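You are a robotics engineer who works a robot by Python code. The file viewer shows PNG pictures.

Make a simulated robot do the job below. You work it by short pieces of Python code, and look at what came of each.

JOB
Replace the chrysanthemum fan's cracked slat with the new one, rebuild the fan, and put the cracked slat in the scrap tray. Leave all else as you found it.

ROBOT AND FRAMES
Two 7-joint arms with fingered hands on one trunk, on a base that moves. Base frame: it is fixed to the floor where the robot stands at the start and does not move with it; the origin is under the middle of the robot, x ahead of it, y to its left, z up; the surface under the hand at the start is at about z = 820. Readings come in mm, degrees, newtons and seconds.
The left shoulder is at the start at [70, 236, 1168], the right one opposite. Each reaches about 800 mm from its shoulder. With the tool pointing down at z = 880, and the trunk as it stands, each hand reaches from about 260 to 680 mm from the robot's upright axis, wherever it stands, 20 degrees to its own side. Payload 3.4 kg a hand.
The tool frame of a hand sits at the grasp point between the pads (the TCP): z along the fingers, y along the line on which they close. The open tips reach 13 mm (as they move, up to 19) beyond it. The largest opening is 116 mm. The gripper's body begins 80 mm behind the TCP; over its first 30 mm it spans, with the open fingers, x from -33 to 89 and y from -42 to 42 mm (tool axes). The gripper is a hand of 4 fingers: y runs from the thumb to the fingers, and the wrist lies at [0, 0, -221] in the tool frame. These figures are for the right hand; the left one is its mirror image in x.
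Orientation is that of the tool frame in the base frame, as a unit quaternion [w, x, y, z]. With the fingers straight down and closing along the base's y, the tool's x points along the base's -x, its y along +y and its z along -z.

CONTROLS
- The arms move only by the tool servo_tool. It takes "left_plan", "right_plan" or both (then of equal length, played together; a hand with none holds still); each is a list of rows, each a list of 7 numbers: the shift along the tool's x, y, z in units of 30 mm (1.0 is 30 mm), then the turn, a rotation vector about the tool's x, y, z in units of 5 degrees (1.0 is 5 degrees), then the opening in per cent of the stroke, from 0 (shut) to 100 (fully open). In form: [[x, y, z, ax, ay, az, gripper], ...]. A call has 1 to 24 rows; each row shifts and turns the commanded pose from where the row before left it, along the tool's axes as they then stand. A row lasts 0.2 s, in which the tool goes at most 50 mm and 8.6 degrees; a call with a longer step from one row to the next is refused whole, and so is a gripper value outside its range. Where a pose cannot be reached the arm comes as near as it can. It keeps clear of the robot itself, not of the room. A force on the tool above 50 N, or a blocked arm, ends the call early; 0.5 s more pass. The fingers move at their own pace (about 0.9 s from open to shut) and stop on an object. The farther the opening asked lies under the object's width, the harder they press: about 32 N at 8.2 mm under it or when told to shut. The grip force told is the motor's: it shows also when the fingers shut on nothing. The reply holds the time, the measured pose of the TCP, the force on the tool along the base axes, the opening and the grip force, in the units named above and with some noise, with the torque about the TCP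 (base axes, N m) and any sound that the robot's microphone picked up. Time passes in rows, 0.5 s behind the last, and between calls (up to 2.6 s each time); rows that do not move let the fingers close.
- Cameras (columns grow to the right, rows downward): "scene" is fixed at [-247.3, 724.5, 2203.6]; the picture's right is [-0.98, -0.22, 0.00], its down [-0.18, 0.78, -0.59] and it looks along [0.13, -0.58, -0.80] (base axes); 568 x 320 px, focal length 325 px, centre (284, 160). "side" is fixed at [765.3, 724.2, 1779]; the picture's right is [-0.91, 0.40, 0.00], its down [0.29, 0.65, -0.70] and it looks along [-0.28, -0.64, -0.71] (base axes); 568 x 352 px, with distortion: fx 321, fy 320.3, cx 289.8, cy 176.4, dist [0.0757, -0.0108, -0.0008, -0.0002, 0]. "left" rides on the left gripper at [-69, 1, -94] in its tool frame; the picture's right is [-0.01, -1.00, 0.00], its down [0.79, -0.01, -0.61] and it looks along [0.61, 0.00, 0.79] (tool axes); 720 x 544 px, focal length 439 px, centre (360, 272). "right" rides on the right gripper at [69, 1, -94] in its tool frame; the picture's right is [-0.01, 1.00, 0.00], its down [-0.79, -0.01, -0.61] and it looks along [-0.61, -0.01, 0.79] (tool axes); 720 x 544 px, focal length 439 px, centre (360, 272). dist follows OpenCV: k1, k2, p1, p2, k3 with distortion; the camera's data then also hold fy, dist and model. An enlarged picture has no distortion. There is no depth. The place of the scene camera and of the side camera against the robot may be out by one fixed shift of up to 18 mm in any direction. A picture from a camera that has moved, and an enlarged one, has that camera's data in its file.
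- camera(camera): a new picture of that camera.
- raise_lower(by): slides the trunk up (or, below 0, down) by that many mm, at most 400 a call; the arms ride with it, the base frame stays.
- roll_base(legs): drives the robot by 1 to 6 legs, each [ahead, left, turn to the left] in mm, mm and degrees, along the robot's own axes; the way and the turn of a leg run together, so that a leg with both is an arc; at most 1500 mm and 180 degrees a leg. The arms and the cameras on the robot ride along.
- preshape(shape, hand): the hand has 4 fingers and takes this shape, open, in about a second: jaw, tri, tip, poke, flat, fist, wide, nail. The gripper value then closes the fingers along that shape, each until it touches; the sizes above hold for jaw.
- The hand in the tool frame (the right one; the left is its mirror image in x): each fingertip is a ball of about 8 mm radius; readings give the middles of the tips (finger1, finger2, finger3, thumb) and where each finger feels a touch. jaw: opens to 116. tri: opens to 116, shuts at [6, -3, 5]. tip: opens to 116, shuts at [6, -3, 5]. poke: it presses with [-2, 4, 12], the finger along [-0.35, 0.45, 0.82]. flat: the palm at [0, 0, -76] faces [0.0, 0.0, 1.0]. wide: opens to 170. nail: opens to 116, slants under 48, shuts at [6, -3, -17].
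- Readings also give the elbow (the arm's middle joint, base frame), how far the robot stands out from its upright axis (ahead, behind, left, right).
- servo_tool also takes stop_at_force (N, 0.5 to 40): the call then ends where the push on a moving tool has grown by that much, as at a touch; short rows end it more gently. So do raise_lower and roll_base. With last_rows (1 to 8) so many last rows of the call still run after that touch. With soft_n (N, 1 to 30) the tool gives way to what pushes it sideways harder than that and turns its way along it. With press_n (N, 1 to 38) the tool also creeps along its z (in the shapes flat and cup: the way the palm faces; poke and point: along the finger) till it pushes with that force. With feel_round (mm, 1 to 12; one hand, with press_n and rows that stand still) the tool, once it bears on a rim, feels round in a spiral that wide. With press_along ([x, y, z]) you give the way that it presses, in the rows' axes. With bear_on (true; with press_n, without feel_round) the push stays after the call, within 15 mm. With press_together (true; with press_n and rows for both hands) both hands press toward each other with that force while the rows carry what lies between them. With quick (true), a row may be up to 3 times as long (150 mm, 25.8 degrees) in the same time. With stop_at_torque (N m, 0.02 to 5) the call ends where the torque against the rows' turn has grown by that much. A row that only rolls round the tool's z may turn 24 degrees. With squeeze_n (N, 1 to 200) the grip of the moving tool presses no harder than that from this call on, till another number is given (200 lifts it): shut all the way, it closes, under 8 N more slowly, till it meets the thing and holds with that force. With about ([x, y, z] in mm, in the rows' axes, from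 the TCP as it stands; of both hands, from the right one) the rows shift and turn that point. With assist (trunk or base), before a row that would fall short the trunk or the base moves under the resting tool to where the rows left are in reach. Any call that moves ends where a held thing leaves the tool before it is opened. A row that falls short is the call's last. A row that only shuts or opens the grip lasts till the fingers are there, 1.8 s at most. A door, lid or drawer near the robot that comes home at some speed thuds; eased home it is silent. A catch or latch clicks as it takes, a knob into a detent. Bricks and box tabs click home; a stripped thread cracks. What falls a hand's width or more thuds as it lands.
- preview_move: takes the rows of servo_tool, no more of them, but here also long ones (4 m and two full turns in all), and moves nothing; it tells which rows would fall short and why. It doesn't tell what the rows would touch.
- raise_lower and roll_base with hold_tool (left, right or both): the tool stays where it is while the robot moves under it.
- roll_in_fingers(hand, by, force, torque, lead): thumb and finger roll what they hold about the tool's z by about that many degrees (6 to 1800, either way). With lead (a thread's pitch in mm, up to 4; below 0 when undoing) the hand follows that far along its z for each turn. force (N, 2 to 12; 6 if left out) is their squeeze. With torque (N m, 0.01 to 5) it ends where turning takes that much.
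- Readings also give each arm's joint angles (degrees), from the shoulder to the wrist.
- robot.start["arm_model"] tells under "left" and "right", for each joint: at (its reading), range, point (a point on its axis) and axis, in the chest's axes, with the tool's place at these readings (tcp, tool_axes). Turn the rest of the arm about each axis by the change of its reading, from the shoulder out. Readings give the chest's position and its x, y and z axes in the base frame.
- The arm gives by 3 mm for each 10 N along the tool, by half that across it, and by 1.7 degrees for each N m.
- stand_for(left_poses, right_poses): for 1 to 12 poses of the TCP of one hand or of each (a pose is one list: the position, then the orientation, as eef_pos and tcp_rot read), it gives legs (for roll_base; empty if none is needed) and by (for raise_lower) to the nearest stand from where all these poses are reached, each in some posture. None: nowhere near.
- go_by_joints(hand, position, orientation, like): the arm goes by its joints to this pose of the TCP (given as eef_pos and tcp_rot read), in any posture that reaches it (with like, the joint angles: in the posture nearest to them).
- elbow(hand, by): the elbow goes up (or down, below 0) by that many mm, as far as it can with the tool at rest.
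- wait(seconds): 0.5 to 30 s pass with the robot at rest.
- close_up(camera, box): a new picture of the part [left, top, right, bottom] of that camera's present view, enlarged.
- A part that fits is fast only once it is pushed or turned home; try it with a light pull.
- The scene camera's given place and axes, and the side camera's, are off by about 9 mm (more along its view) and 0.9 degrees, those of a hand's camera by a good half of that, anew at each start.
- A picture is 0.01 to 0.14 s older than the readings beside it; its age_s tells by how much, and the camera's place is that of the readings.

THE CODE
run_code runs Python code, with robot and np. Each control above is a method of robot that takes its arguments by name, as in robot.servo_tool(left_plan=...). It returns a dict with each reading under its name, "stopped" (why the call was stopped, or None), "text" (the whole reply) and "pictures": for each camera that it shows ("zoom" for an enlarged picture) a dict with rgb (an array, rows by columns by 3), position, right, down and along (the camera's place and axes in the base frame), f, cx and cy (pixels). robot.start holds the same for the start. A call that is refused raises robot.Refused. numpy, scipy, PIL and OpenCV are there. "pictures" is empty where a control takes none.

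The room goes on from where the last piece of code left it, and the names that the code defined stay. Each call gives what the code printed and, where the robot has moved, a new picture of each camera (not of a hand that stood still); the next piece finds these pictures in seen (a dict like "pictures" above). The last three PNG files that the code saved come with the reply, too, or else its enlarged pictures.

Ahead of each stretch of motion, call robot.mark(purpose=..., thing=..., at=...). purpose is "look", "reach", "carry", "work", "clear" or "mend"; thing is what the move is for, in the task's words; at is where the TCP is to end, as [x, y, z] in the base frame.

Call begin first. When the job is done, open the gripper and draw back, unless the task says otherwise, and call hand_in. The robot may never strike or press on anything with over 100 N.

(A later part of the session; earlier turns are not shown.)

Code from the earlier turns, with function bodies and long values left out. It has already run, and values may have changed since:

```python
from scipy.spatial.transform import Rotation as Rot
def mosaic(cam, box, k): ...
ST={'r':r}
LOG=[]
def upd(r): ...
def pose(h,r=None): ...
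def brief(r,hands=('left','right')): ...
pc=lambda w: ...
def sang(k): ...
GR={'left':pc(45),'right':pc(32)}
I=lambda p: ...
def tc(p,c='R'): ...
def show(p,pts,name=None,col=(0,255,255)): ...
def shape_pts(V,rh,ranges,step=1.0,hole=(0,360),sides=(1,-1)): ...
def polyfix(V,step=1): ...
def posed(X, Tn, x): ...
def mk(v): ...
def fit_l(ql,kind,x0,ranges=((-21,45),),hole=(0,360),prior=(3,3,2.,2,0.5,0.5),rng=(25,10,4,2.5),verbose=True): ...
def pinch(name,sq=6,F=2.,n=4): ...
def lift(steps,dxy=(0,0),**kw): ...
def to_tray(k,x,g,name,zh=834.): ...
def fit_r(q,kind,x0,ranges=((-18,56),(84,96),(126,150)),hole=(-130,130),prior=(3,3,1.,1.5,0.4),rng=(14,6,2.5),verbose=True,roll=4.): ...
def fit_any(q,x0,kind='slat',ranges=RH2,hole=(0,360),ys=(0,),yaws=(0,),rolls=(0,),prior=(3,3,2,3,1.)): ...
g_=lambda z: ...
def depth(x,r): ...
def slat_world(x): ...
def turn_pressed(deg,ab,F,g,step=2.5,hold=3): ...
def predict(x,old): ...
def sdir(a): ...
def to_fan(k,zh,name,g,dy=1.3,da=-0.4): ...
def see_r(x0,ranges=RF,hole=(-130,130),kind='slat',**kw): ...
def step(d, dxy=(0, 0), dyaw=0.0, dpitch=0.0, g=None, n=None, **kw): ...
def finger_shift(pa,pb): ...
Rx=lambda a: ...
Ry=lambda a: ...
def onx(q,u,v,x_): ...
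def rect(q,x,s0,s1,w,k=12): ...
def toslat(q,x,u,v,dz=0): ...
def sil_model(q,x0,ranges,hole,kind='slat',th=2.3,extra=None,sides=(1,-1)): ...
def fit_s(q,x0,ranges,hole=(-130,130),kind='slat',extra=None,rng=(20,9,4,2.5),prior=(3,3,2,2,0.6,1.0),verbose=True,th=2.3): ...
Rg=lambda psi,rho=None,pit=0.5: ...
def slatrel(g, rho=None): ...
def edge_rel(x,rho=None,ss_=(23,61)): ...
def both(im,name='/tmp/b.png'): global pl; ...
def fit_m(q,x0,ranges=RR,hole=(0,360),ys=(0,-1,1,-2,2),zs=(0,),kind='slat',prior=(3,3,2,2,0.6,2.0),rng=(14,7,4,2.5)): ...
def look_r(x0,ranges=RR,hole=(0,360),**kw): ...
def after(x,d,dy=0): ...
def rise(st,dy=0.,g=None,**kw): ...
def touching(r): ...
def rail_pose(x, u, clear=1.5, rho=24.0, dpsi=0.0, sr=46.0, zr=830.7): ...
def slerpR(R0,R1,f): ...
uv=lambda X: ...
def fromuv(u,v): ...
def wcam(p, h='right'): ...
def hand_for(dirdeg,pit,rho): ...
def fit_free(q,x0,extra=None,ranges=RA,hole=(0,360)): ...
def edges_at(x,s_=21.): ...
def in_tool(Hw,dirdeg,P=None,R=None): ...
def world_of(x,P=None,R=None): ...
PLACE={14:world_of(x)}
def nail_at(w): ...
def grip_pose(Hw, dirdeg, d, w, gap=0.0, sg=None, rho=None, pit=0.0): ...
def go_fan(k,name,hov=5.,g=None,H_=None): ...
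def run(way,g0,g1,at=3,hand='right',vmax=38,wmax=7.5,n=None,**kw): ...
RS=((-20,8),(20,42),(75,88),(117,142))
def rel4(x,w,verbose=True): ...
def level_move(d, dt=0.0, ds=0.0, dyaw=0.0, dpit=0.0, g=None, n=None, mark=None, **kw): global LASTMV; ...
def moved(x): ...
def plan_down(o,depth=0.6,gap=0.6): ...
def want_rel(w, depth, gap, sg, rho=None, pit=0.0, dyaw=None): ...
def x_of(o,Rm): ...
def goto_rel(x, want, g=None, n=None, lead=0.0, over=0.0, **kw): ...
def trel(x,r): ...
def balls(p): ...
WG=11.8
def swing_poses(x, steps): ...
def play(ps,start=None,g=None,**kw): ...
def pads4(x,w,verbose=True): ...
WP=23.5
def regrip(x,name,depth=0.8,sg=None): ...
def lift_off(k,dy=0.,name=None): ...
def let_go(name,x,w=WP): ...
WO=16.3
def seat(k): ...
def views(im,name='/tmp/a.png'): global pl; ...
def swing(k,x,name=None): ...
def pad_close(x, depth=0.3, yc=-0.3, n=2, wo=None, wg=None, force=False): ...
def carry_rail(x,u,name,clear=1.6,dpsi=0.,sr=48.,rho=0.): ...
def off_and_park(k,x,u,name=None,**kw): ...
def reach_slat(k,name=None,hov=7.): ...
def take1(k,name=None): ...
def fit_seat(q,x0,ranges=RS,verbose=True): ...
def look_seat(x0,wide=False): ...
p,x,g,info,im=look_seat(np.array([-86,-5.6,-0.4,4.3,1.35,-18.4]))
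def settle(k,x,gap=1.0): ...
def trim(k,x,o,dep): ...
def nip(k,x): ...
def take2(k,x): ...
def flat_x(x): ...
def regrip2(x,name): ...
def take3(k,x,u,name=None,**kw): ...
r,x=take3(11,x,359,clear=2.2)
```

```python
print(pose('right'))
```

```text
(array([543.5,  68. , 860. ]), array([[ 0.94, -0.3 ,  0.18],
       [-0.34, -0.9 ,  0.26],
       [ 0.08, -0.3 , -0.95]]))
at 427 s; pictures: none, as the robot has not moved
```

```python
x0=in_tool(*seat(11));print(x0.round(2))
p,x,g,info,im=look_seat(x0,wide=True);rel4(x,WG);slat_world(x);views(im)
I(robot.camera(camera='right')['pictures']['right']).save('/tmp/b.png')
brief(ST['r'],('right',))
```

```text
[-87.25 -12.06  -6.38   4.65  -3.62 -17.98]
  hole [-87.34 -10.56  -5.78] yaw 5.10 pitch -3.26 roll -18.5 | at grip y -2.81 z -0.81 {'n': 170, 'inl': 154, 'med': 0.28}
  inner: nail gap -3.08 depth -7.07 | pad gap 6.32 depth -7.92   outer: nail gap -3.40 depth -10.18 | pad gap 0.96 depth -11.04
  world: hole [463.87 105.83 861.28] dir -23.9 tilt [0.2  0.51]
t 426.5 stopped stopped in row 5 (right hand): the held thing left the tool; the commanded pose is now the measured one
  right [543.5  68.  860. ] yaw -20.01 z [0.18, 0.258, -0.949] F [0.0, -0.2, 1.4] T [-0.01, 0.03, 0.04] w 11.7 g 2.3
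    tips [[18.7, 13.2, -18.6], [-19.4, 13.4, -19.4], [-19.1, -13.2, -19.1], [19.7, -13.3, -17.9]] q [65.7, 15.4, -83.1, 100.6, -124.5, 79.7, 22.9]
  | right joints allow a turn about the tool's z of: [180.0, -200.0]
  | stopped in row 5 (right hand): the held thing left the tool; the commanded pose is now the measured one
at 427 s; pictures: a.png, b.png
```

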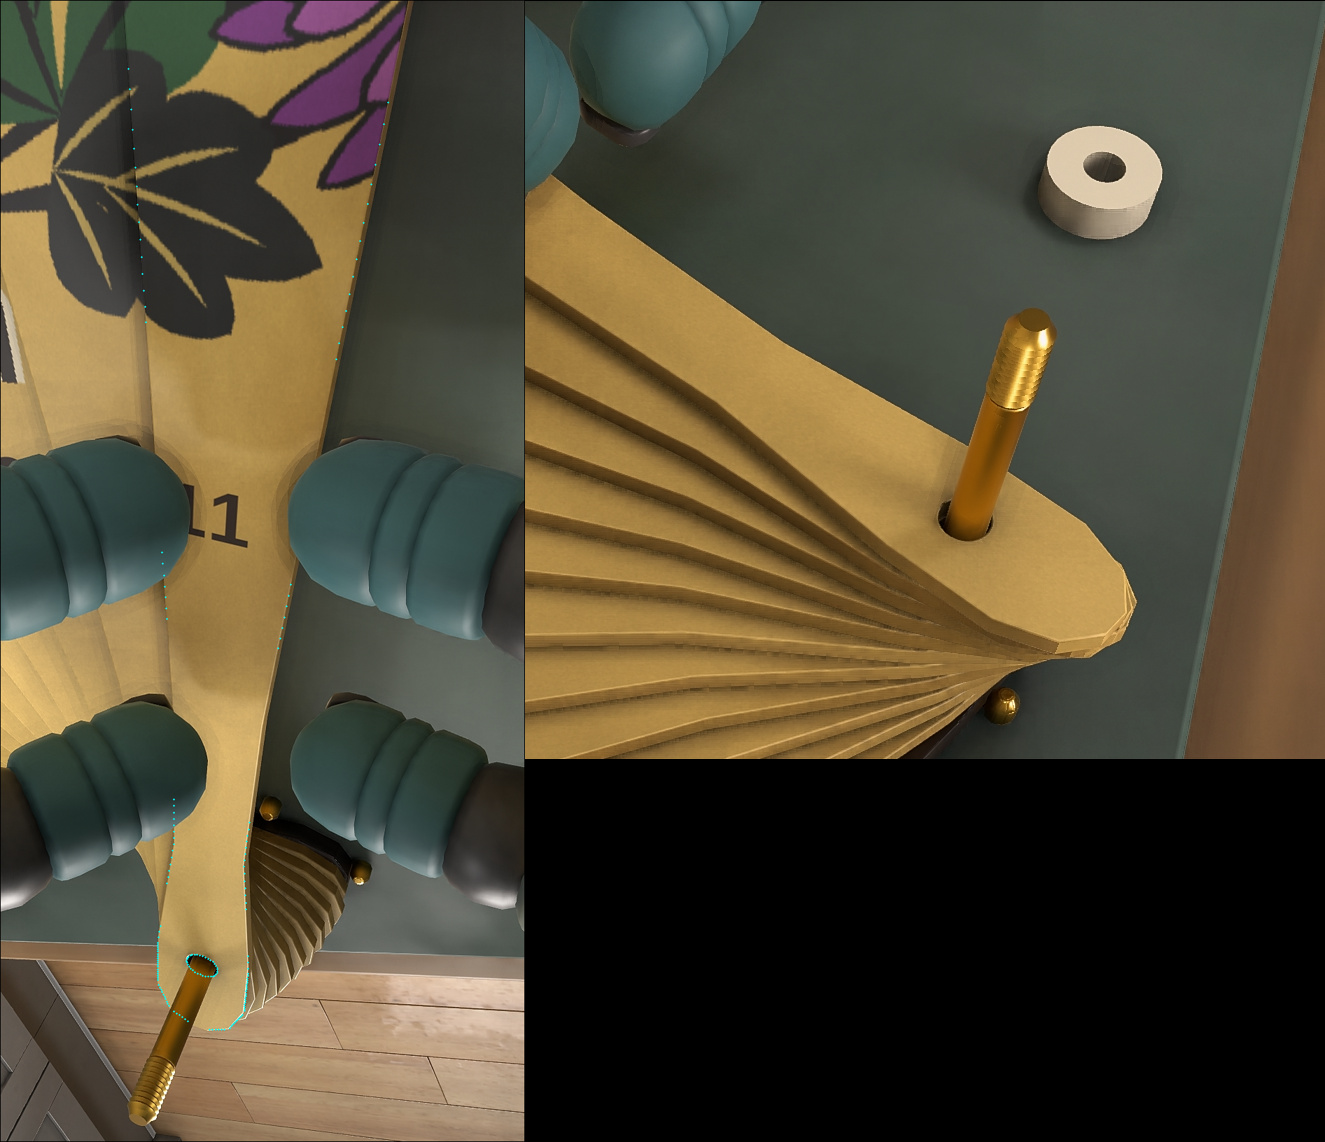

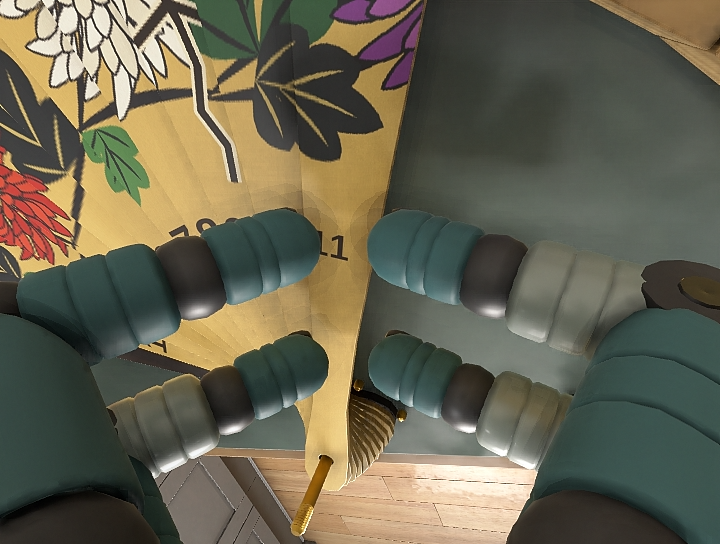

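```python
P,R=pose('right')
robot.mark(purpose='mend',thing='slat 11: grip it again after the slip',at=(P+[0,0,-9]).tolist())
GR['right']=pc(WO)
r,p,x,info,im,o,dep=settle(11,x,gap=1.2);views(im);print(dep,info,r['right_grip_width'],r['right_fingertips'],r['right_wrist_force'],touching(r))
```

```text
move: down 10.27 side [-0.86 -2.25  0.67] turn [ 0.3  -4.62  1.02]
  hole [-86.89 -10.98  -9.67] yaw 4.34 pitch 0.85 roll -18.4 | at grip y -4.40 z -10.95 {'n': 177, 'inl': 173, 'med': 0.27}
  inner: nail gap 0.57 depth 0.97 | pad gap 6.91 depth 1.61   outer: nail gap 0.63 depth 0.59 | pad gap 1.16 depth 1.23
0.86 {'n': 177, 'inl': 173, 'med': 0.27} 16.4 [[19.3, 16.9, -17.8], [-18.9, 16.3, -18.0], [-19.3, -16.3, -18.2], [19.6, -15.8, -17.1]] [-0.2, 0.2, 1.4] [2, 3]
at 429 s; pictures: scene, right, side, a.png
```

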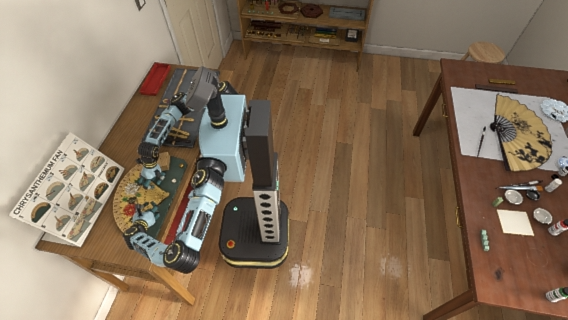

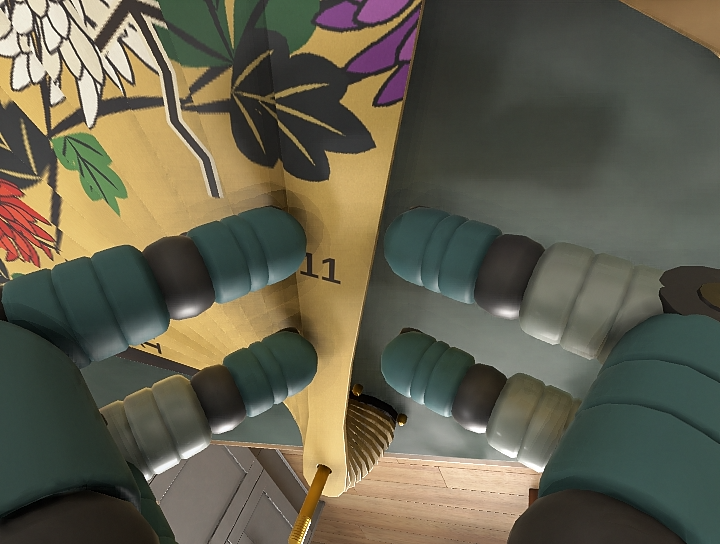

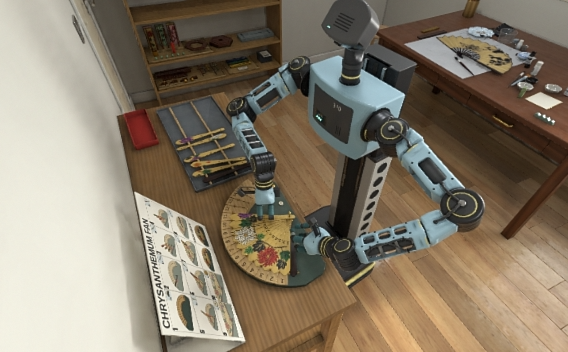

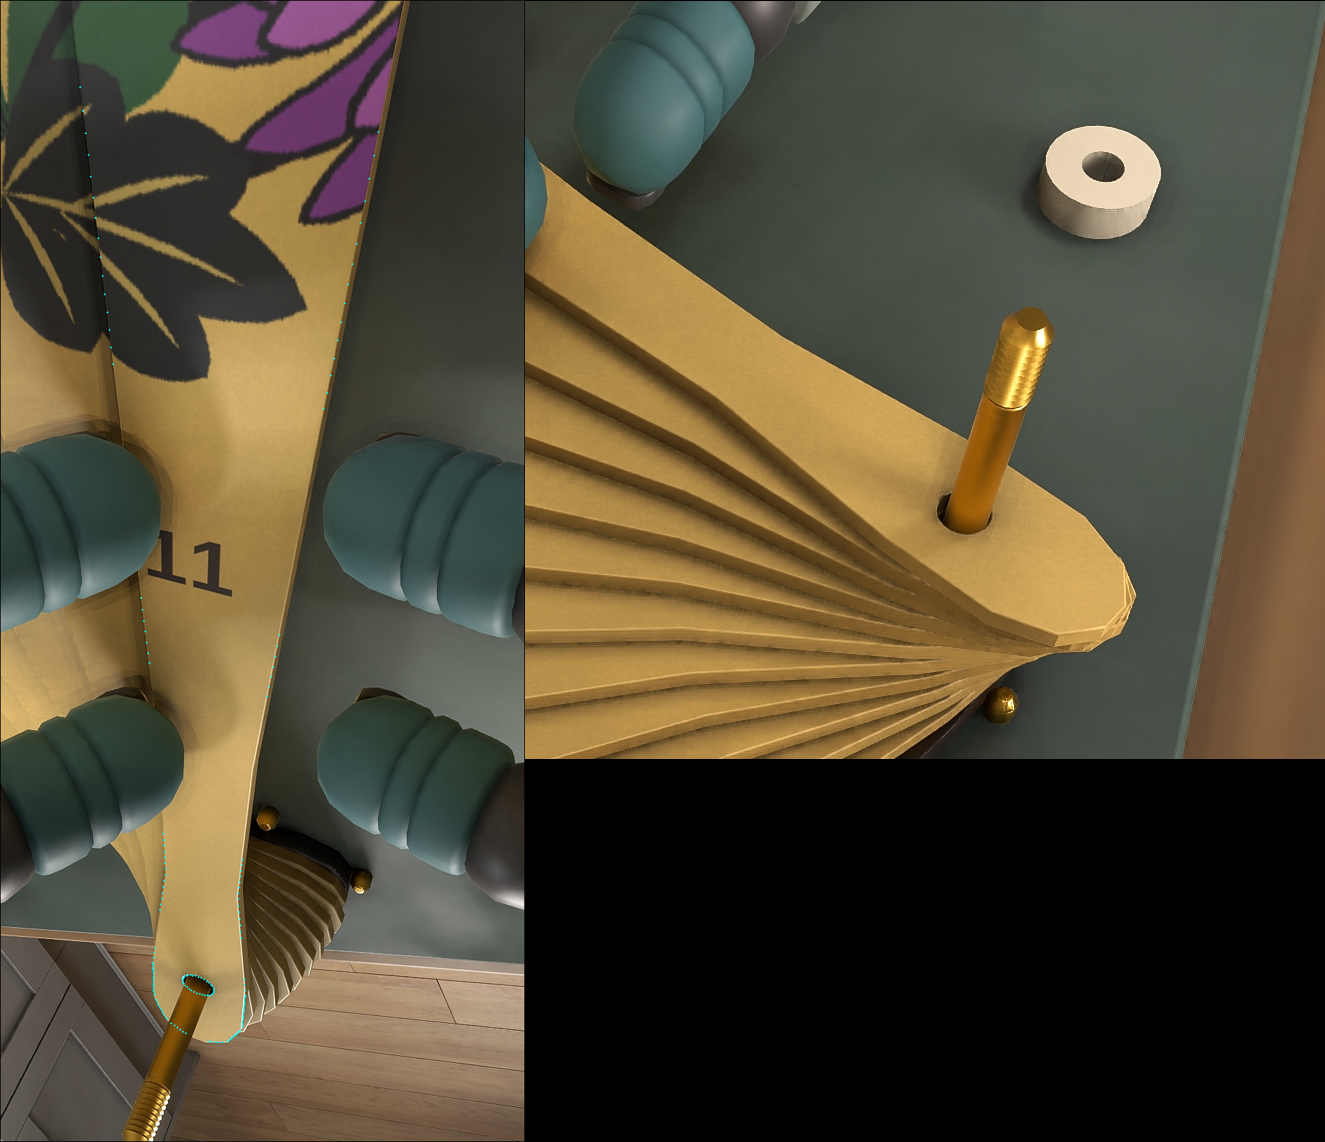

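```python
trel(x,r);print(r['right_touch']);print(r['text'][-900:])
for L in LOG[-14:]:
    print(L['t'],L['right_grip_width'],L['right_grasp_force'],L['right_wrist_force'],L.get('right_mean force'),L.get('right_touch'),L['stopped'])
```

```text
touches in slat frame [None, None, [68.1, -7.6, -1.1], [105.8, -11.0, -1.6]]
[None, None, [-18.4, -12.8, -10.1], [19.5, -13.3, -10.1]]
7.9, 84.5, -86.6, 111.7, 147.0, -45.8, -6.8]
left_elbow: [155.5, 443.9, 1141.5]
right_eef_pos: [544.6, 70.0, 851.2]
right_tcp_rot: [-0.153, 0.974, -0.165, 0.03]
right_wrist_force: [-0.2, 0.2, 1.4]
right_wrist_torque: [0.01, -0.01, -0.04]
right_grip_width: 16.4
right_grasp_force: 0.0
right_shape: nail
right_fingertips: [[19.3, 16.9, -17.8], [-18.9, 16.3, -18.0], [-19.3, -16.3, -18.2], [19.6, -15.8, -17.1]]
right_touch: [-, -, [-18.4, -12.8, -10.1], [19.5, -13.3, -10.1]]
right_joint angles: [64.0, 16.2, -81.8, 98.3, -121.2, 76.8, 19.5]
right_elbow: [489.5, -300.9, 1054.9]
right joints allow a turn about the tool's z of: [180.0, -200.0]
trunk travel left (down, up): [-675.0, 265.0]
robot x, y, heading: [127.9, -75.8, 10.3]
stands out: [503.0, 263.0, 569.0, 341.0]
chest position: [130.6, -72.1, 1169.0]
chest axes: [[0.9843, 0.1763, -0.0021], [-0.1763, 0.9843, -0.0014], [0.0018, 0.0018, 1.0]]
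401.4 16.4 0.0 [-0.2, -0.2, 0.0] None None None
402.1 16.4 0.1 [0.7, 0.7, 0.1] None None None
403.3 14.6 2.5 [1.0, 0.8, 0.7] [0.03, 0.05, 0.15] [[20.7, 7.6, -16.0], None, [-18.3, -11.5, -9.8], [17.2, -11.6, -11.1]] stopped in row 3 (right hand): the held thing left the tool; the commanded pose is now the measured one
406.8 11.3 0.0 [0.1, -0.3, 0.5] None [[20.8, 8.4, -13.2], None, [-14.8, -11.9, -8.1], None] stopped in row 14 (right hand): the held thing left the tool; the commanded pose is now the measured one
408.8 23.2 0.0 [0.1, -0.1, 0.0] None None None
410.7 16.9 5.3 [0.2, 1.2, 0.6] [0.19, 0.17, 0.01] [[19.1, 9.8, -17.9], [-17.7, 7.3, -18.9], [-17.8, -7.8, -19.3], [19.1, -10.6, -18.1]] None
412.6 16.7 5.9 [0.2, -0.6, 0.2] None [[18.7, 10.4, -18.0], [-18.8, 7.9, -19.5], [-17.9, -8.1, -18.7], [19.2, -9.7, -17.6]] None
417.4 16.3 6.3 [0.4, 0.1, 0.9] None [[19.0, 10.4, -18.2], [-18.0, 8.2, -18.6], [-17.4, -7.9, -18.8], [18.8, -10.2, -18.1]] None
418.7 23.1 0.1 [-0.2, -0.5, 1.1] [0.41, -0.01, 0.51] [None, None, None, [14.6, -18.1, -7.6]] None
422.9 15.8 0.0 [-0.1, -1.5, 2.8] None [[21.8, 13.4, -8.5], None, None, None] None
424.4 15.8 0.1 [-0.7, 1.0, 2.2] None [None, None, [-18.5, -13.6, -10.7], [19.1, -12.6, -10.6]] None
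425.1 15.2 2.5 [0.0, 1.0, 0.5] [-0.02, 0.72, 1.3] [[20.6, 7.5, -15.7], None, [-19.4, -12.3, -10.3], [17.5, -11.4, -9.5]] None
426.5 11.7 2.3 [0.0, -0.2, 1.4] None None stopped in row 5 (right hand): the held thing left the tool; the commanded pose is now the measured one
428.5 16.4 0.0 [-0.2, 0.2, 1.4] None [None, None, [-18.4, -12.8, -10.1], [19.5, -13.3, -10.1]] None
at 429 s; pictures: none, as the robot has not moved
```

```python
r,x,o,im=nip(11,x);views(im);print(r['stopped'],r['right_touch'])
```

```text
hole [-86.98 -10.4  -10.1 ] yaw 4.22 pitch 0.84 roll -18.5 | at grip y -4.00 z -11.38 {'n': 176, 'inl': 169, 'med': 0.31}
  inner: nail gap -1.02 depth 1.93 | pad gap 4.24 depth 1.20   outer: nail gap -1.04 depth 1.57 | pad gap -1.43 depth 0.84
  touches in slat frame [None, None, [67.9, -7.9, -1.2], [103.9, -10.2, -0.8]]
  w 14.8 g 2.6 F [-0.11, 1.11, 1.95] [[19.0, 14.6, -18.7], [-19.6, 14.2, -19.7], [-19.2, -15.3, -17.9], [19.1, -14.5, -17.5]]
None [None, None, [-18.7, -12.7, -10.5], [17.4, -12.1, -9.9]]
at 429 s; pictures: scene, side, a.png
```

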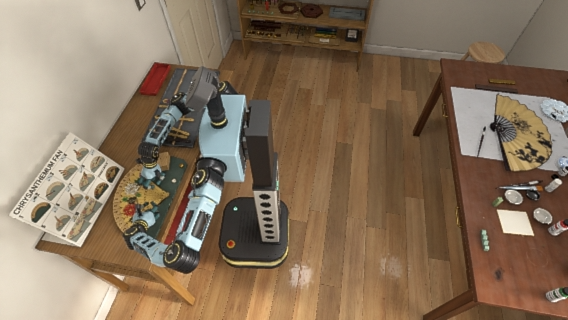

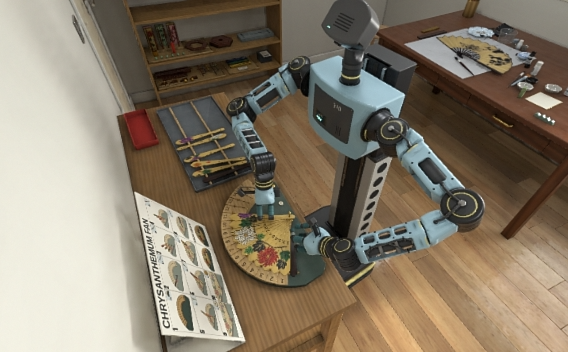

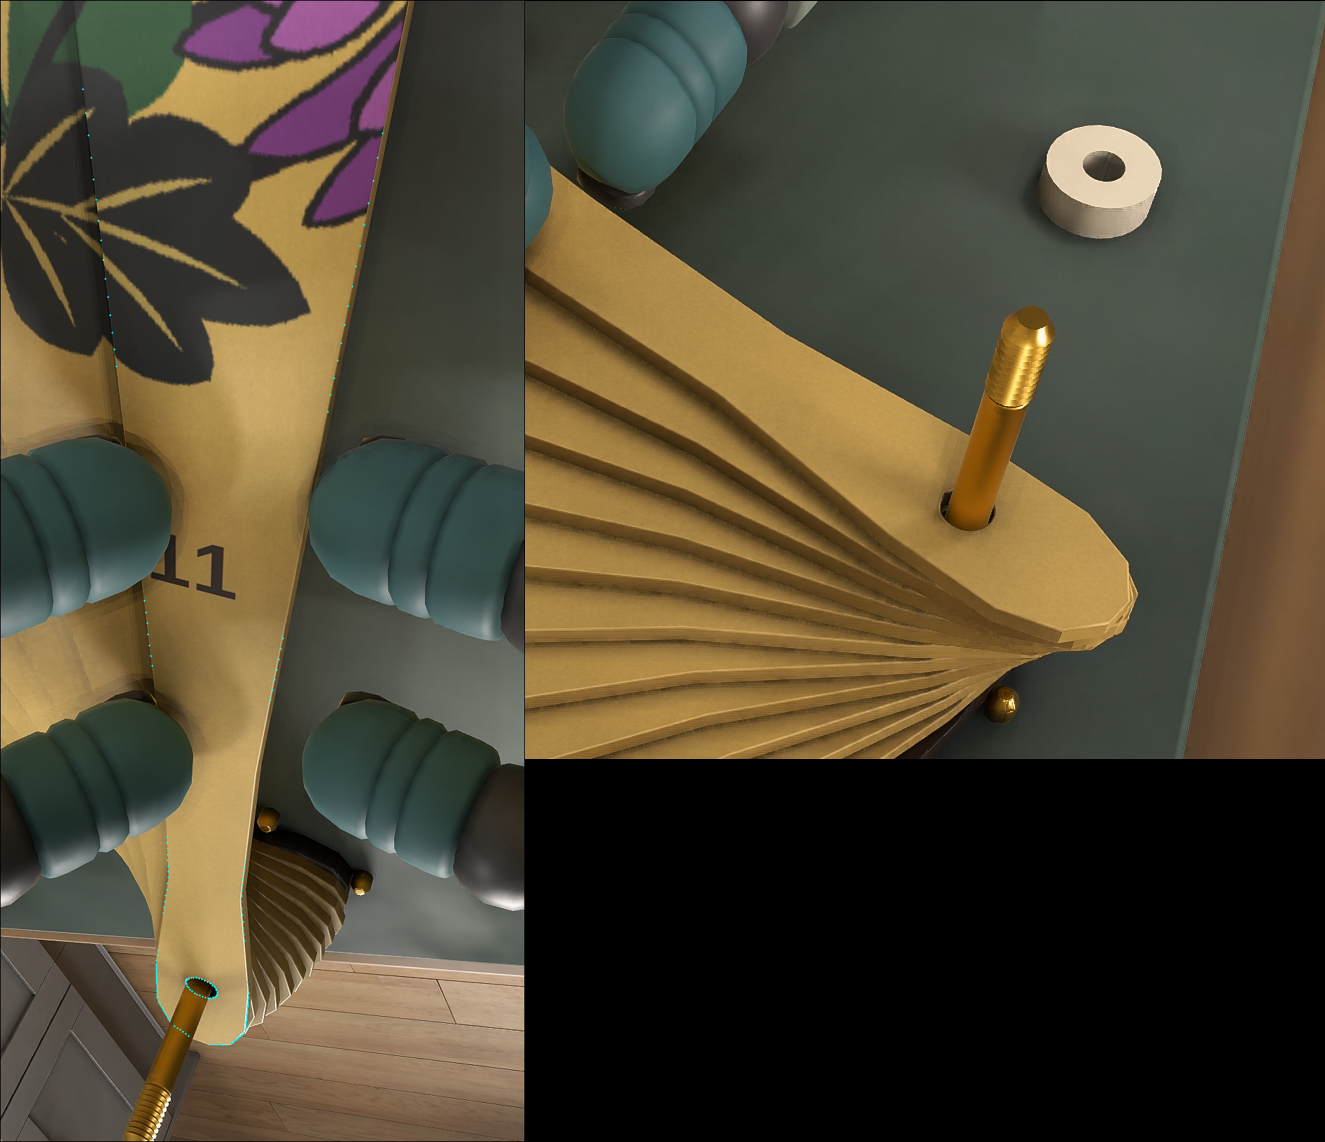

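```python
P,R=pose('right');up=R.T@np.array([0,0,1.])
r=play([(up*0.4,np.eye(3)),(up*0.7,np.eye(3)),(up*0.7,np.eye(3)),(up*0.7,np.eye(3)),(up*0.7,np.eye(3))])
p,x,g,info,im=look_seat(x);o=rel4(x,WG);trel(x,r);views(im)
print(r['stopped'],'w',r['right_grip_width'],'g',r['right_grasp_force'],'F',r.get('right_mean force'),r['right_fingertips'],r['right_touch'])
```

```text
hole [-86.91 -10.36  -9.69] yaw 4.18 pitch 0.94 roll -18.6 | at grip y -4.03 z -11.12 {'n': 176, 'inl': 169, 'med': 0.29}
  inner: nail gap -1.13 depth 1.64 | pad gap 4.36 depth 0.98   outer: nail gap -1.15 depth 1.35 | pad gap -1.31 depth 0.69
  touches in slat frame [[107.6, 10.0, -0.0], None, [66.8, -6.8, -0.6], [102.3, -10.0, -0.1]]
None w 14.4 g 2.2 F [-0.14, 2.49, 2.8] [[18.9, 14.3, -17.8], [-19.6, 14.2, -19.7], [-19.2, -15.3, -17.9], [19.1, -14.5, -17.5]] [[19.6, 7.5, -15.5], None, [-19.8, -11.6, -10.0], [15.9, -11.9, -9.1]]
at 430 s; pictures: scene, side, a.png
```

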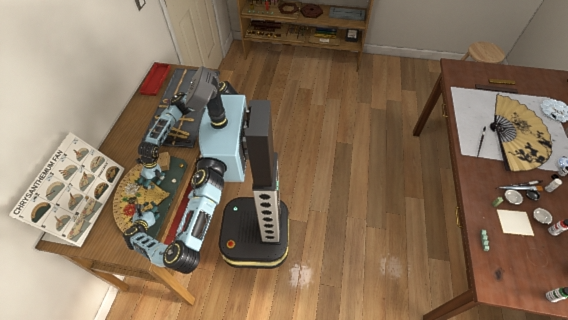

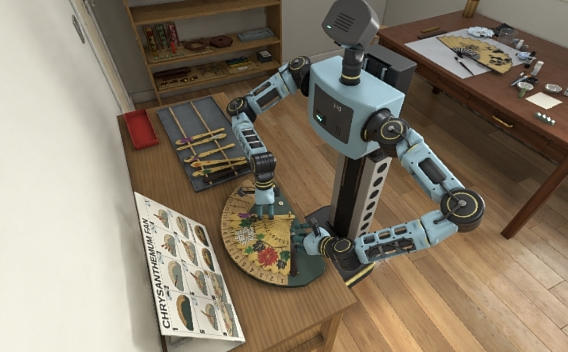

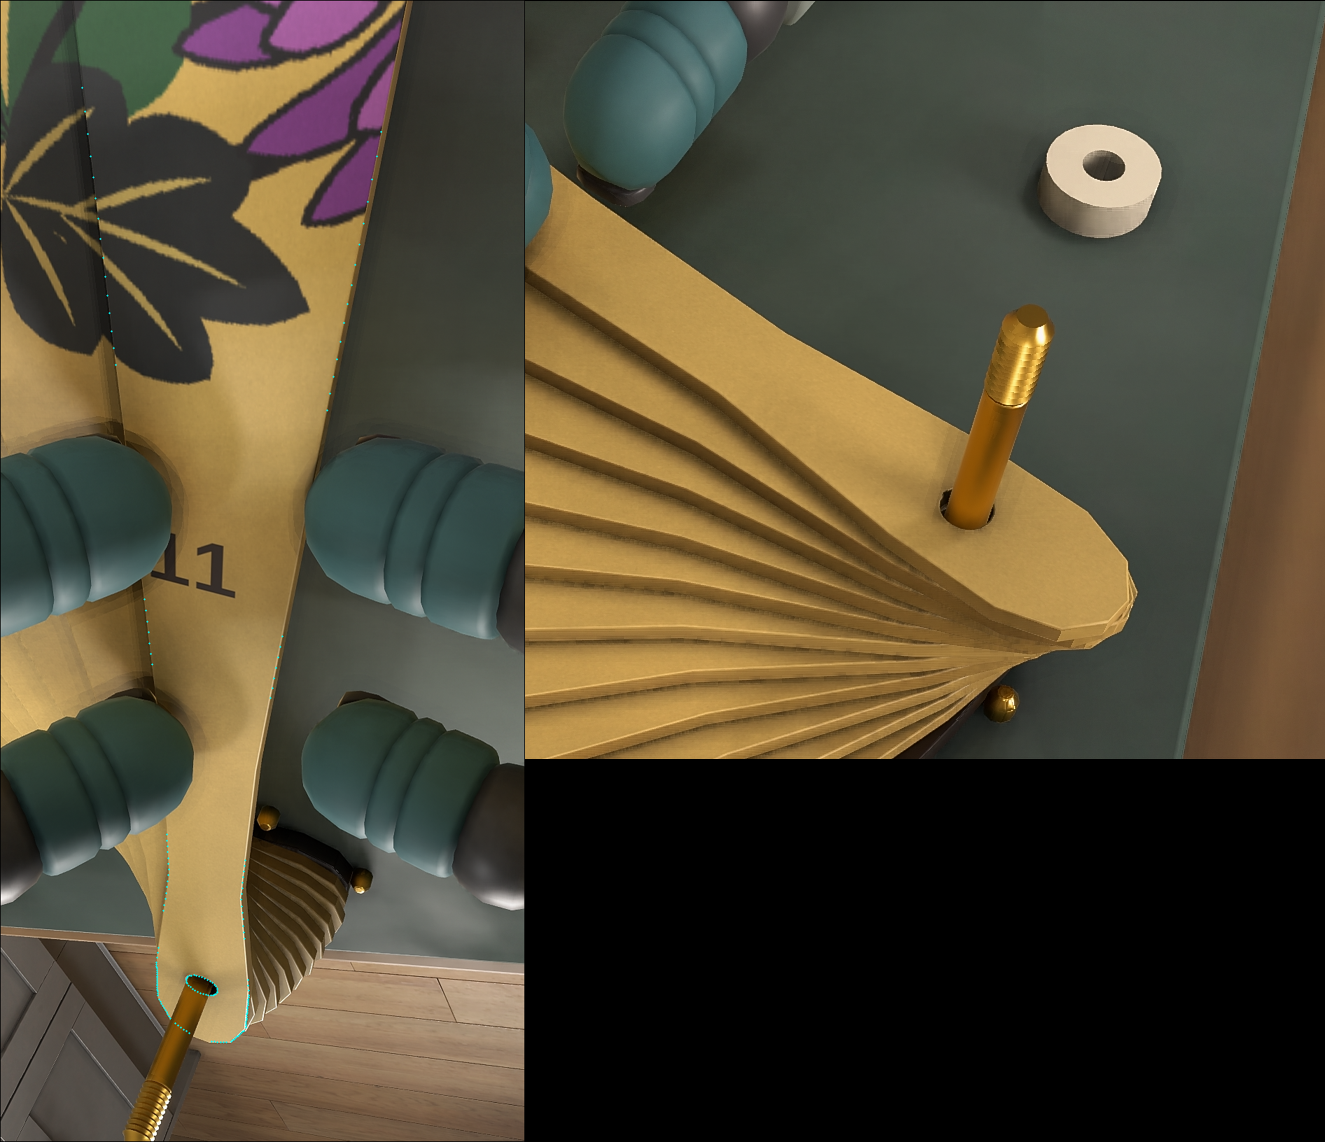

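```python
P,R=pose('right');ex=np.array([R[0,0],R[1,0],0]);ex/=np.linalg.norm(ex);lf=np.cross([0,0,1.],ex);d=R.T@(0.9*lf+np.array([0,0,0.6]))
r=play([(d*0.6,np.eye(3))]+[(d,np.eye(3))]*4)
p,x,g,info,im=look_seat(x);o=rel4(x,WG);trel(x,r);views(im)
print(r['stopped'],'w',r['right_grip_width'],'g',r['right_grasp_force'],'F',r.get('right_mean force'),r['right_fingertips'],r['right_touch'])
```

```text
hole [-87.02  -9.7   -9.81] yaw 4.23 pitch 0.80 roll -18.5 | at grip y -3.28 z -11.02 {'n': 176, 'inl': 168, 'med': 0.28}
  inner: nail gap -0.46 depth 1.38 | pad gap 3.67 depth 0.66   outer: nail gap -0.48 depth 0.99 | pad gap -1.99 depth 0.28
  touches in slat frame [[108.9, 9.8, -0.8], None, [67.9, -8.2, -1.1], [102.3, -10.3, -0.9]]
None w 13.7 g 2.9 F [-0.43, 1.53, 0.4] [[18.9, 14.3, -17.8], [-19.1, 12.9, -19.0], [-19.4, -13.9, -18.0], [18.8, -13.9, -18.1]] [[20.9, 7.9, -16.0], None, [-18.7, -12.2, -10.0], [15.8, -11.6, -9.6]]
at 432 s; pictures: scene, side, a.png
```

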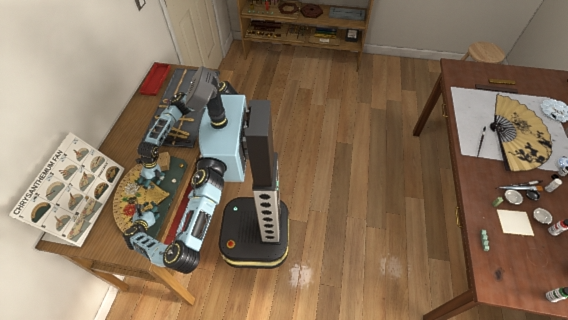

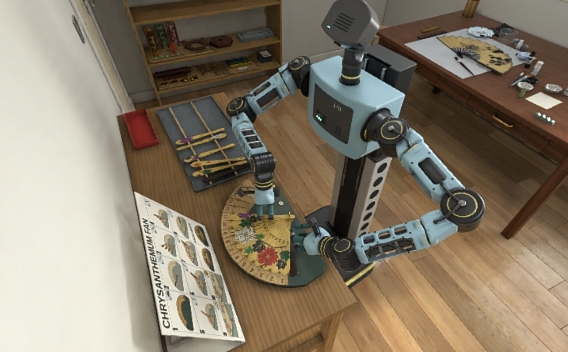

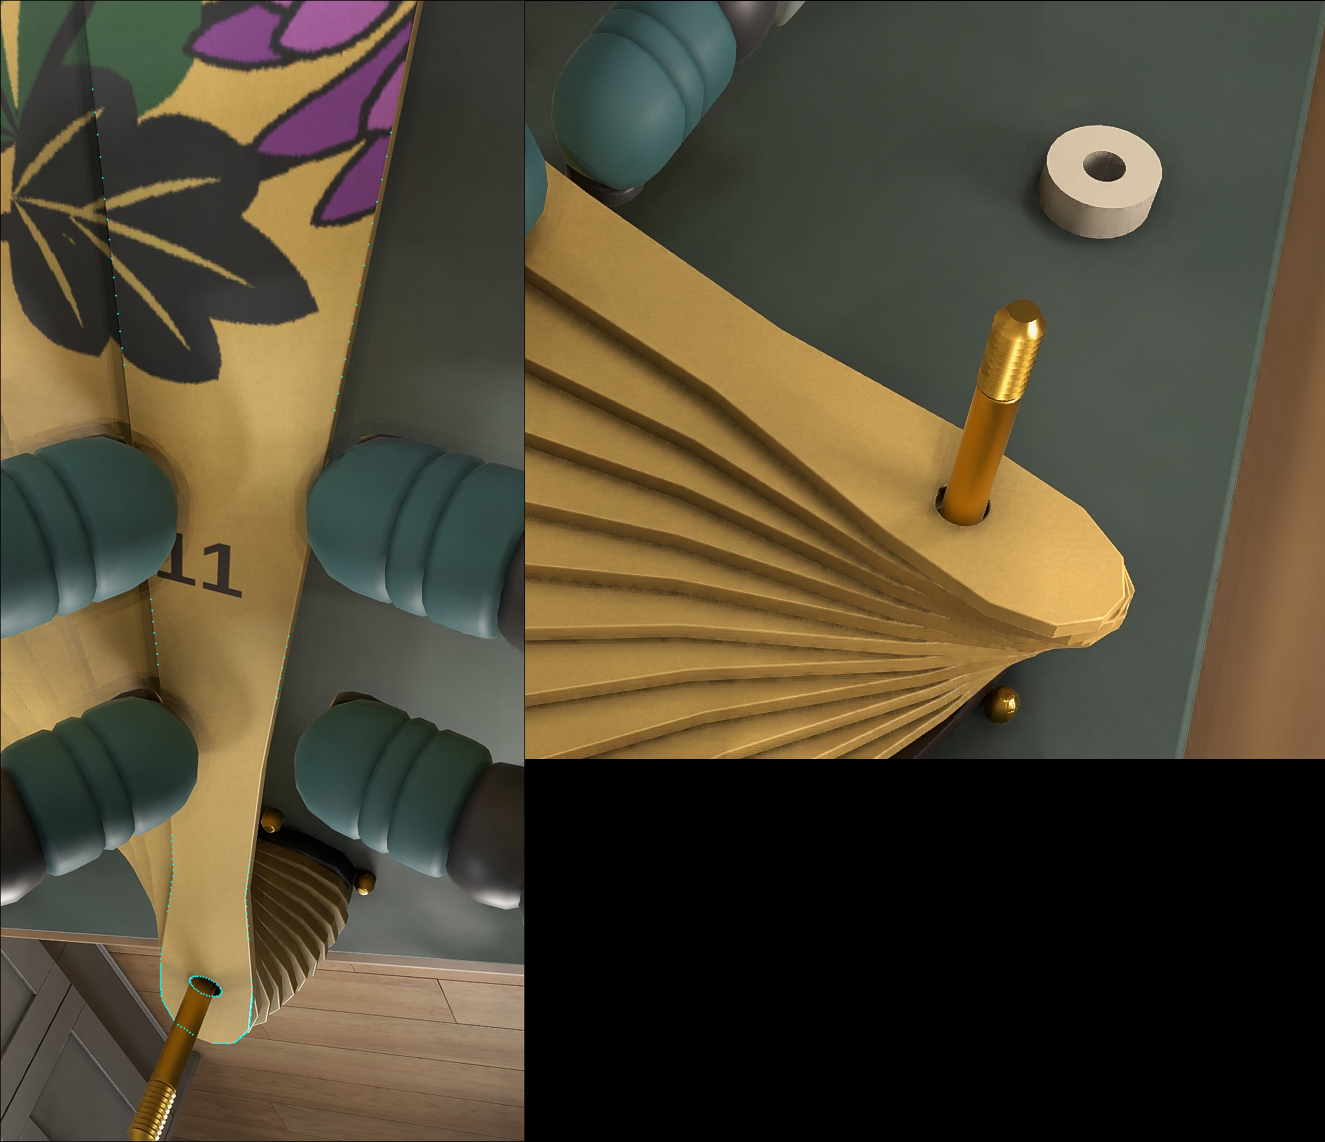

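```python
def tip_lift(k,x,name=None,st=None):
    name=name or 'slat %d'%k
    st=st or [(0.4,0.15,0.2),(1.2,0.25,0.5),(2.5,0.25,0.9),(4.2,0.25,1.3),(5.7,0.2,1.5),(6.5,0.,1.5)]
    ps=swing_poses(x,st);P,R=pose('right')
    robot.mark(purpose='carry',thing=name+': lift its tip over the pins',at=(P+R@ps[-1][0]).tolist())
    r=play(ps);print('  lift:',r['stopped'],touching(r),r['right_wrist_force'],'w',r['right_grip_width'],'g',r['right_grasp_force'])
    p,x,g,info,im=look_r(x,ranges=RS,hole=(0,360),zs=(0,1.,-1.),prior=(3,3,2,2,2.0,4.0));rel4(x,WG);slat_world(x);trel(x,r)
    return r,x,info,im
xn=x.copy()
r,x,info,im=tip_lift(11,x);views(im)
```

```text
lift: None [0, 2, 3] [-0.2, 0.4, 0.7] w 13.6 g 2.4
  hole [-87.03  -9.87  -7.9 ] yaw 4.54 pitch 1.92 roll -18.1 | at grip y -2.98 z -10.81 {'n': 176, 'inl': 166, 'med': 0.29}
  inner: nail gap -0.46 depth 0.81 | pad gap 3.63 depth -0.07   outer: nail gap -0.05 depth 1.08 | pad gap -2.46 depth 0.20
  world: hole [466.33 104.71 864.31] dir -24.3 tilt [7.31 0.  ]
  touches in slat frame [[109.3, 9.2, -1.4], None, [63.4, -7.3, -0.8], [101.2, -9.9, -0.1]]
at 433 s; pictures: scene, right, side, a.png
```

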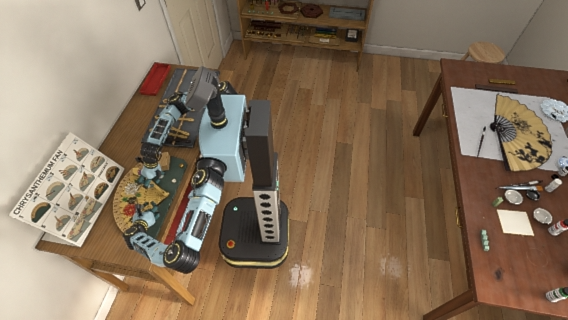

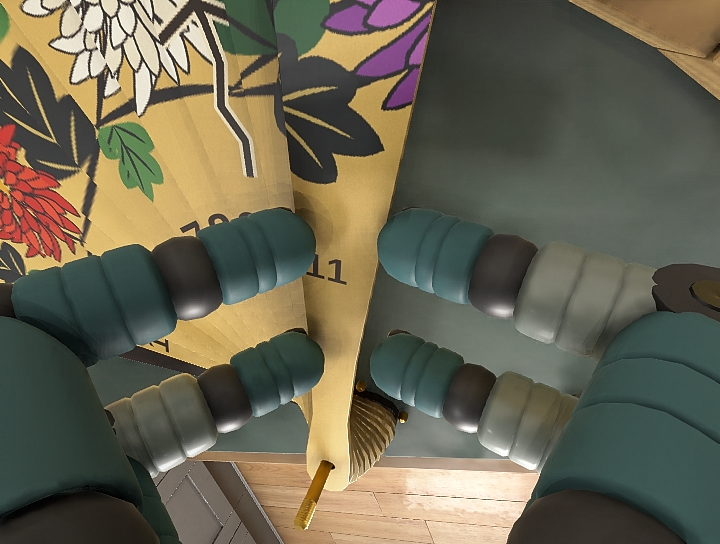

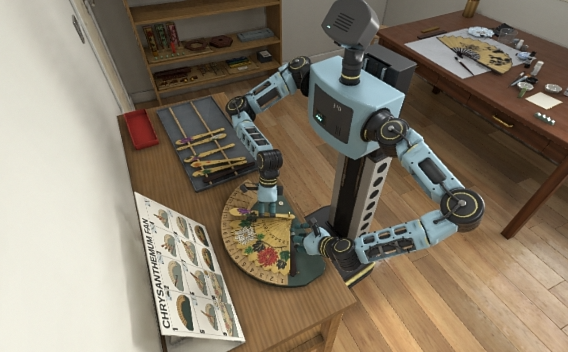

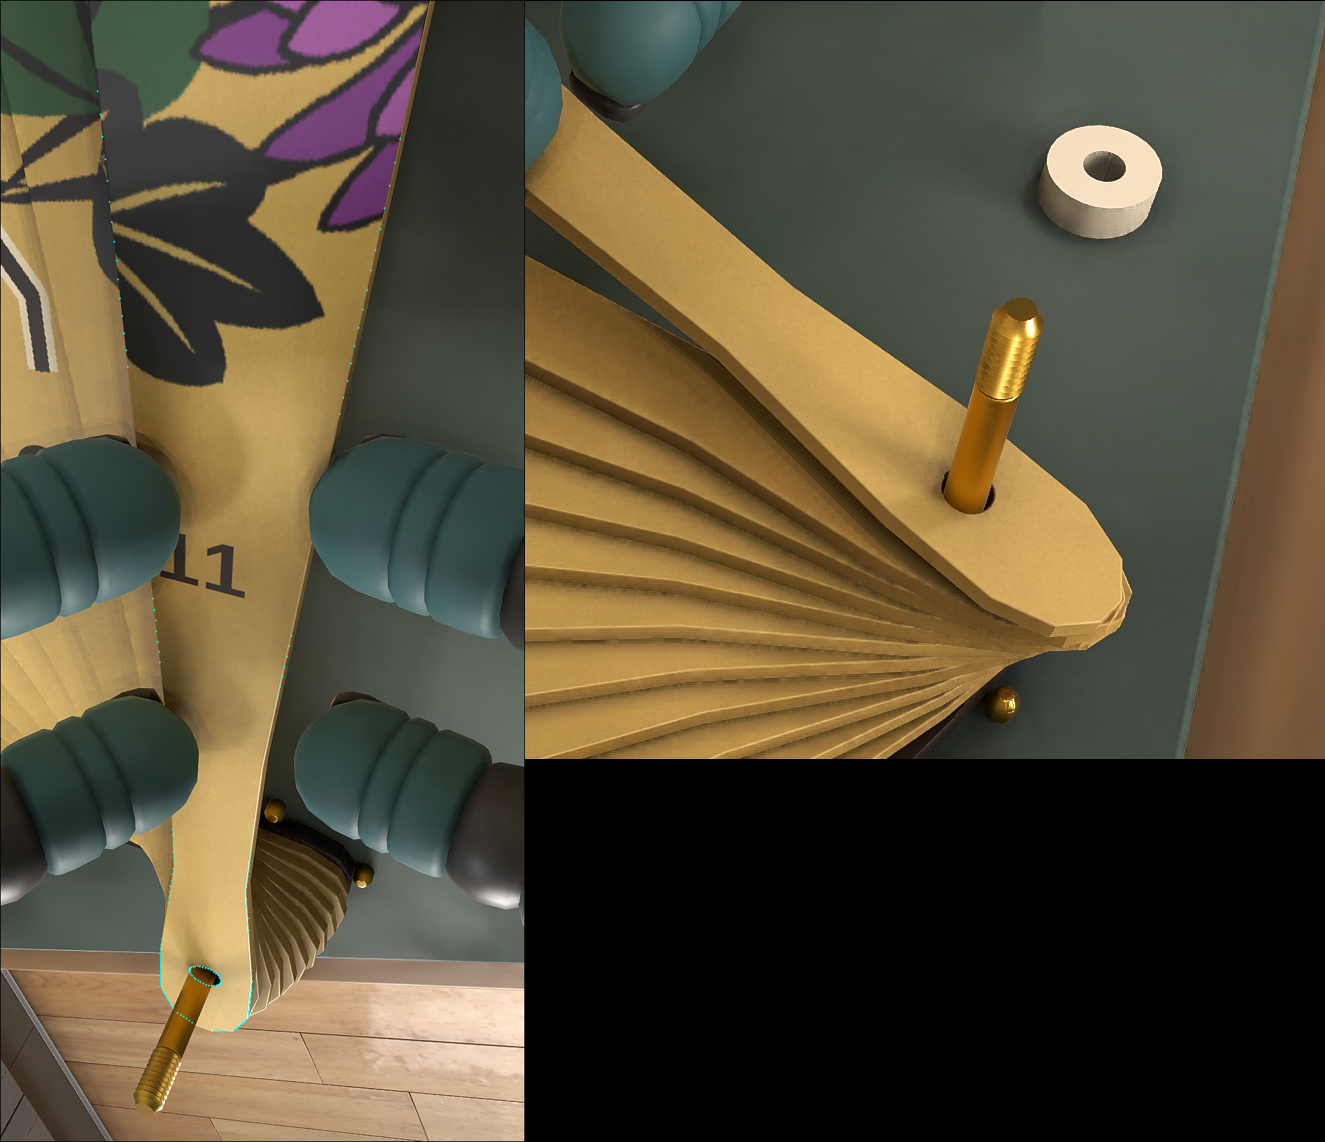

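```python
def swing2(k,x,name=None,TURN=None):
    name=name or 'slat %d'%k
    if TURN is None: TURN=sang(k+3)+0.1-world_of(x)[1]
    st=[(0.1,TURN*a,0) for a in (0.04,0.15,0.34,0.55,0.75,0.91,0.99)]+[(-0.9,TURN,-0.4),(-2.5,TURN,-0.9),(-3.6,TURN,-1.3),(-3.9,TURN,-1.5)]
    ps=swing_poses(x,st);P,R=pose('right')
    robot.mark(purpose='carry',thing=name+': swing it on the post to a free step',at=(P+R@ps[-1][0]).tolist())
    r=play(ps);print('  swing %.1f:'%TURN,r['stopped'],touching(r),r['right_wrist_force'],'w',r['right_grip_width'])
    p,x,g,info,im=look_r(x,ranges=RS,hole=(0,360),zs=(0,1.,-1.),prior=(3,3,2,2,2.0,4.0));rel4(x,WG);slat_world(x)
    return r,x,info,im
def take4(k,x,u,name=None,**kw):
    name=name or 'slat %d'%k
    r,x,o,info,im=regrip2(x,name);views(im)
    assert info['inl']>0.8*info['n'] and np.abs(o[:,[1,3]]).max()<3.5
    r,x,info,im=pad_close(x);views(im)
    assert len(touching(r))>=3 and info['inl']>0.78*info['n'] and abs(x[5])<6 and -20.8<x[2]+x[0]*np.tan(np.radians(x[4]))<-15.5
    r,x,im=off_and_park(k,x,u,name,**kw)
    assert r['stopped'] is None and len(touching(r))>=3
    r,x,im=let_go(name,x);brief(r,('right',));PLACE[k]=world_of(x);print(PLACE[k],uv(PLACE[k][0]));views(im)
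    return r,x
r,x,info,im=swing2(11,x);views(im)
Hw,dr=world_of(x)
assert info['inl']>0.75*info['n'] and abs(dr-(sang(14)+0.3))<1.6
r,x=take4(11,x,359,clear=2.2)
```

```text
swing -25.0: None [0, 2, 3] [-0.2, 0.1, 0.1] w 12.6
  hole [-86.81 -10.78  -7.85] yaw 4.78 pitch 1.66 roll -20.7 | at grip y -3.55 z -10.36 {'n': 174, 'inl': 164, 'med': 0.27}
  inner: nail gap -1.14 depth 0.38 | pad gap 4.34 depth 0.69   outer: nail gap -0.63 depth 0.29 | pad gap -1.85 depth 0.59
  world: hole [464.42 106.19 863.31] dir -49.2 tilt [3.24 2.71]
  hole [-87.68   0.28 -16.61] yaw -0.39 pitch -0.49 roll -0.3 | at grip y -0.33 z -15.86 {'n': 180, 'inl': 162, 'med': 0.31}
  inner: left gap 4.99 depth -0.29 | right gap 4.31 depth -0.07   outer: left gap 1.88 depth -0.61 | right gap 1.72 depth -0.39
  world: hole [465.06 106.5  863.96] dir -48.9 tilt [2.54 0.33]
  hole [-87.25  -0.15 -18.4 ] yaw 0.12 pitch -0.84 roll 0.5 | at grip y 0.03 z -17.12 {'n': 181, 'inl': 162, 'med': 0.33}
  touches in slat frame [[107.0, 9.6, -1.2], [69.2, 7.0, -0.1], [69.8, -7.9, 0.0], [106.4, -11.3, 0.1]]
  corr False [0.  0.1 0.6] w 16.0 g 5.6 F [0.2, 0.14, 0.03] [0, 1, 2, 3]
  hole [-87.14  -0.23 -18.98] yaw 0.18 pitch -1.15 roll 0.9 | at grip y 0.04 z -17.23 {'n': 182, 'inl': 174, 'med': 0.29}
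  world: hole [466.41 104.89 897.53] dir -49.5 tilt [ 2.08 -1.05]
target [ 636.59 -554.25  819.48] 20
t 446.0 stopped None
  right [ 634.4 -553.4  818.3] yaw 5.17 z [0.021, -0.013, -1.0] F [0.0, 0.3, 0.1] T [0.04, 0.01, 0.01] w 15.9 g 5.8
    tips [[18.7, 16.1, -18.2], [-18.7, 14.2, -18.6], [-19.6, -13.9, -19.5], [19.4, -16.1, -16.4]] q [52.5, 82.8, -70.9, 78.6, -91.7, 70.1, -89.6]
  | right_touch: [[19.2, 10.2, -17.8], [-18.3, 7.0, -18.3], [-18.7, -8.1, -18.9], [19.7, -11.0, -16.9]]
  | right joints allow a turn about the tool's z of: [260.0, -80.0]
  hole [-86.72   0.17 -18.95] yaw -0.31 pitch -1.08 roll -1.5 | at grip y -0.30 z -17.31 {'n': 182, 'inl': 175, 'med': 0.3}
  world: hole [ 547.67 -561.13  835.56] dir 5.5 tilt [0.03 2.32]
  hole [-86.7   0.2 -16.9] yaw -0.23 pitch -0.99 roll 0.3 | at grip y -0.14 z -15.40 {'n': 182, 'inl': 177, 'med': 0.3}
  world: hole [ 547.74 -561.09  833.62] dir 5.4 tilt [0.12 0.55]
  inner: left gap 5.20 depth -0.36 | right gap 4.25 depth -0.57   outer: left gap 2.20 depth -1.02 | right gap 1.54 depth -1.23
t 447.2 stopped None
  right [ 634.4 -553.3  818.4] yaw 5.17 z [0.021, -0.013, -1.0] F [-0.6, -0.1, 0.9] T [-0.01, -0.01, 0.03] w 22.8 g 0.0
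    tips [[19.0, 19.3, -17.8], [-19.4, 18.8, -16.5], [-19.2, -19.4, -17.8], [18.8, -19.4, -16.0]] q [52.5, 82.8, -70.9, 78.6, -91.6, 70.1, -89.6]
  | left_mean force: [0.2, -0.05, -0.14]
  | right_mean force: [0.32, -0.01, -0.04]
  | right joints allow a turn about the tool's z of: [260.0, -80.0]
(array([ 547.74, -561.09,  833.62]), np.float64(5.381570565950958)) [358.08 -49.6 ]
at 447 s; pictures: scene, right, side, a.png
```

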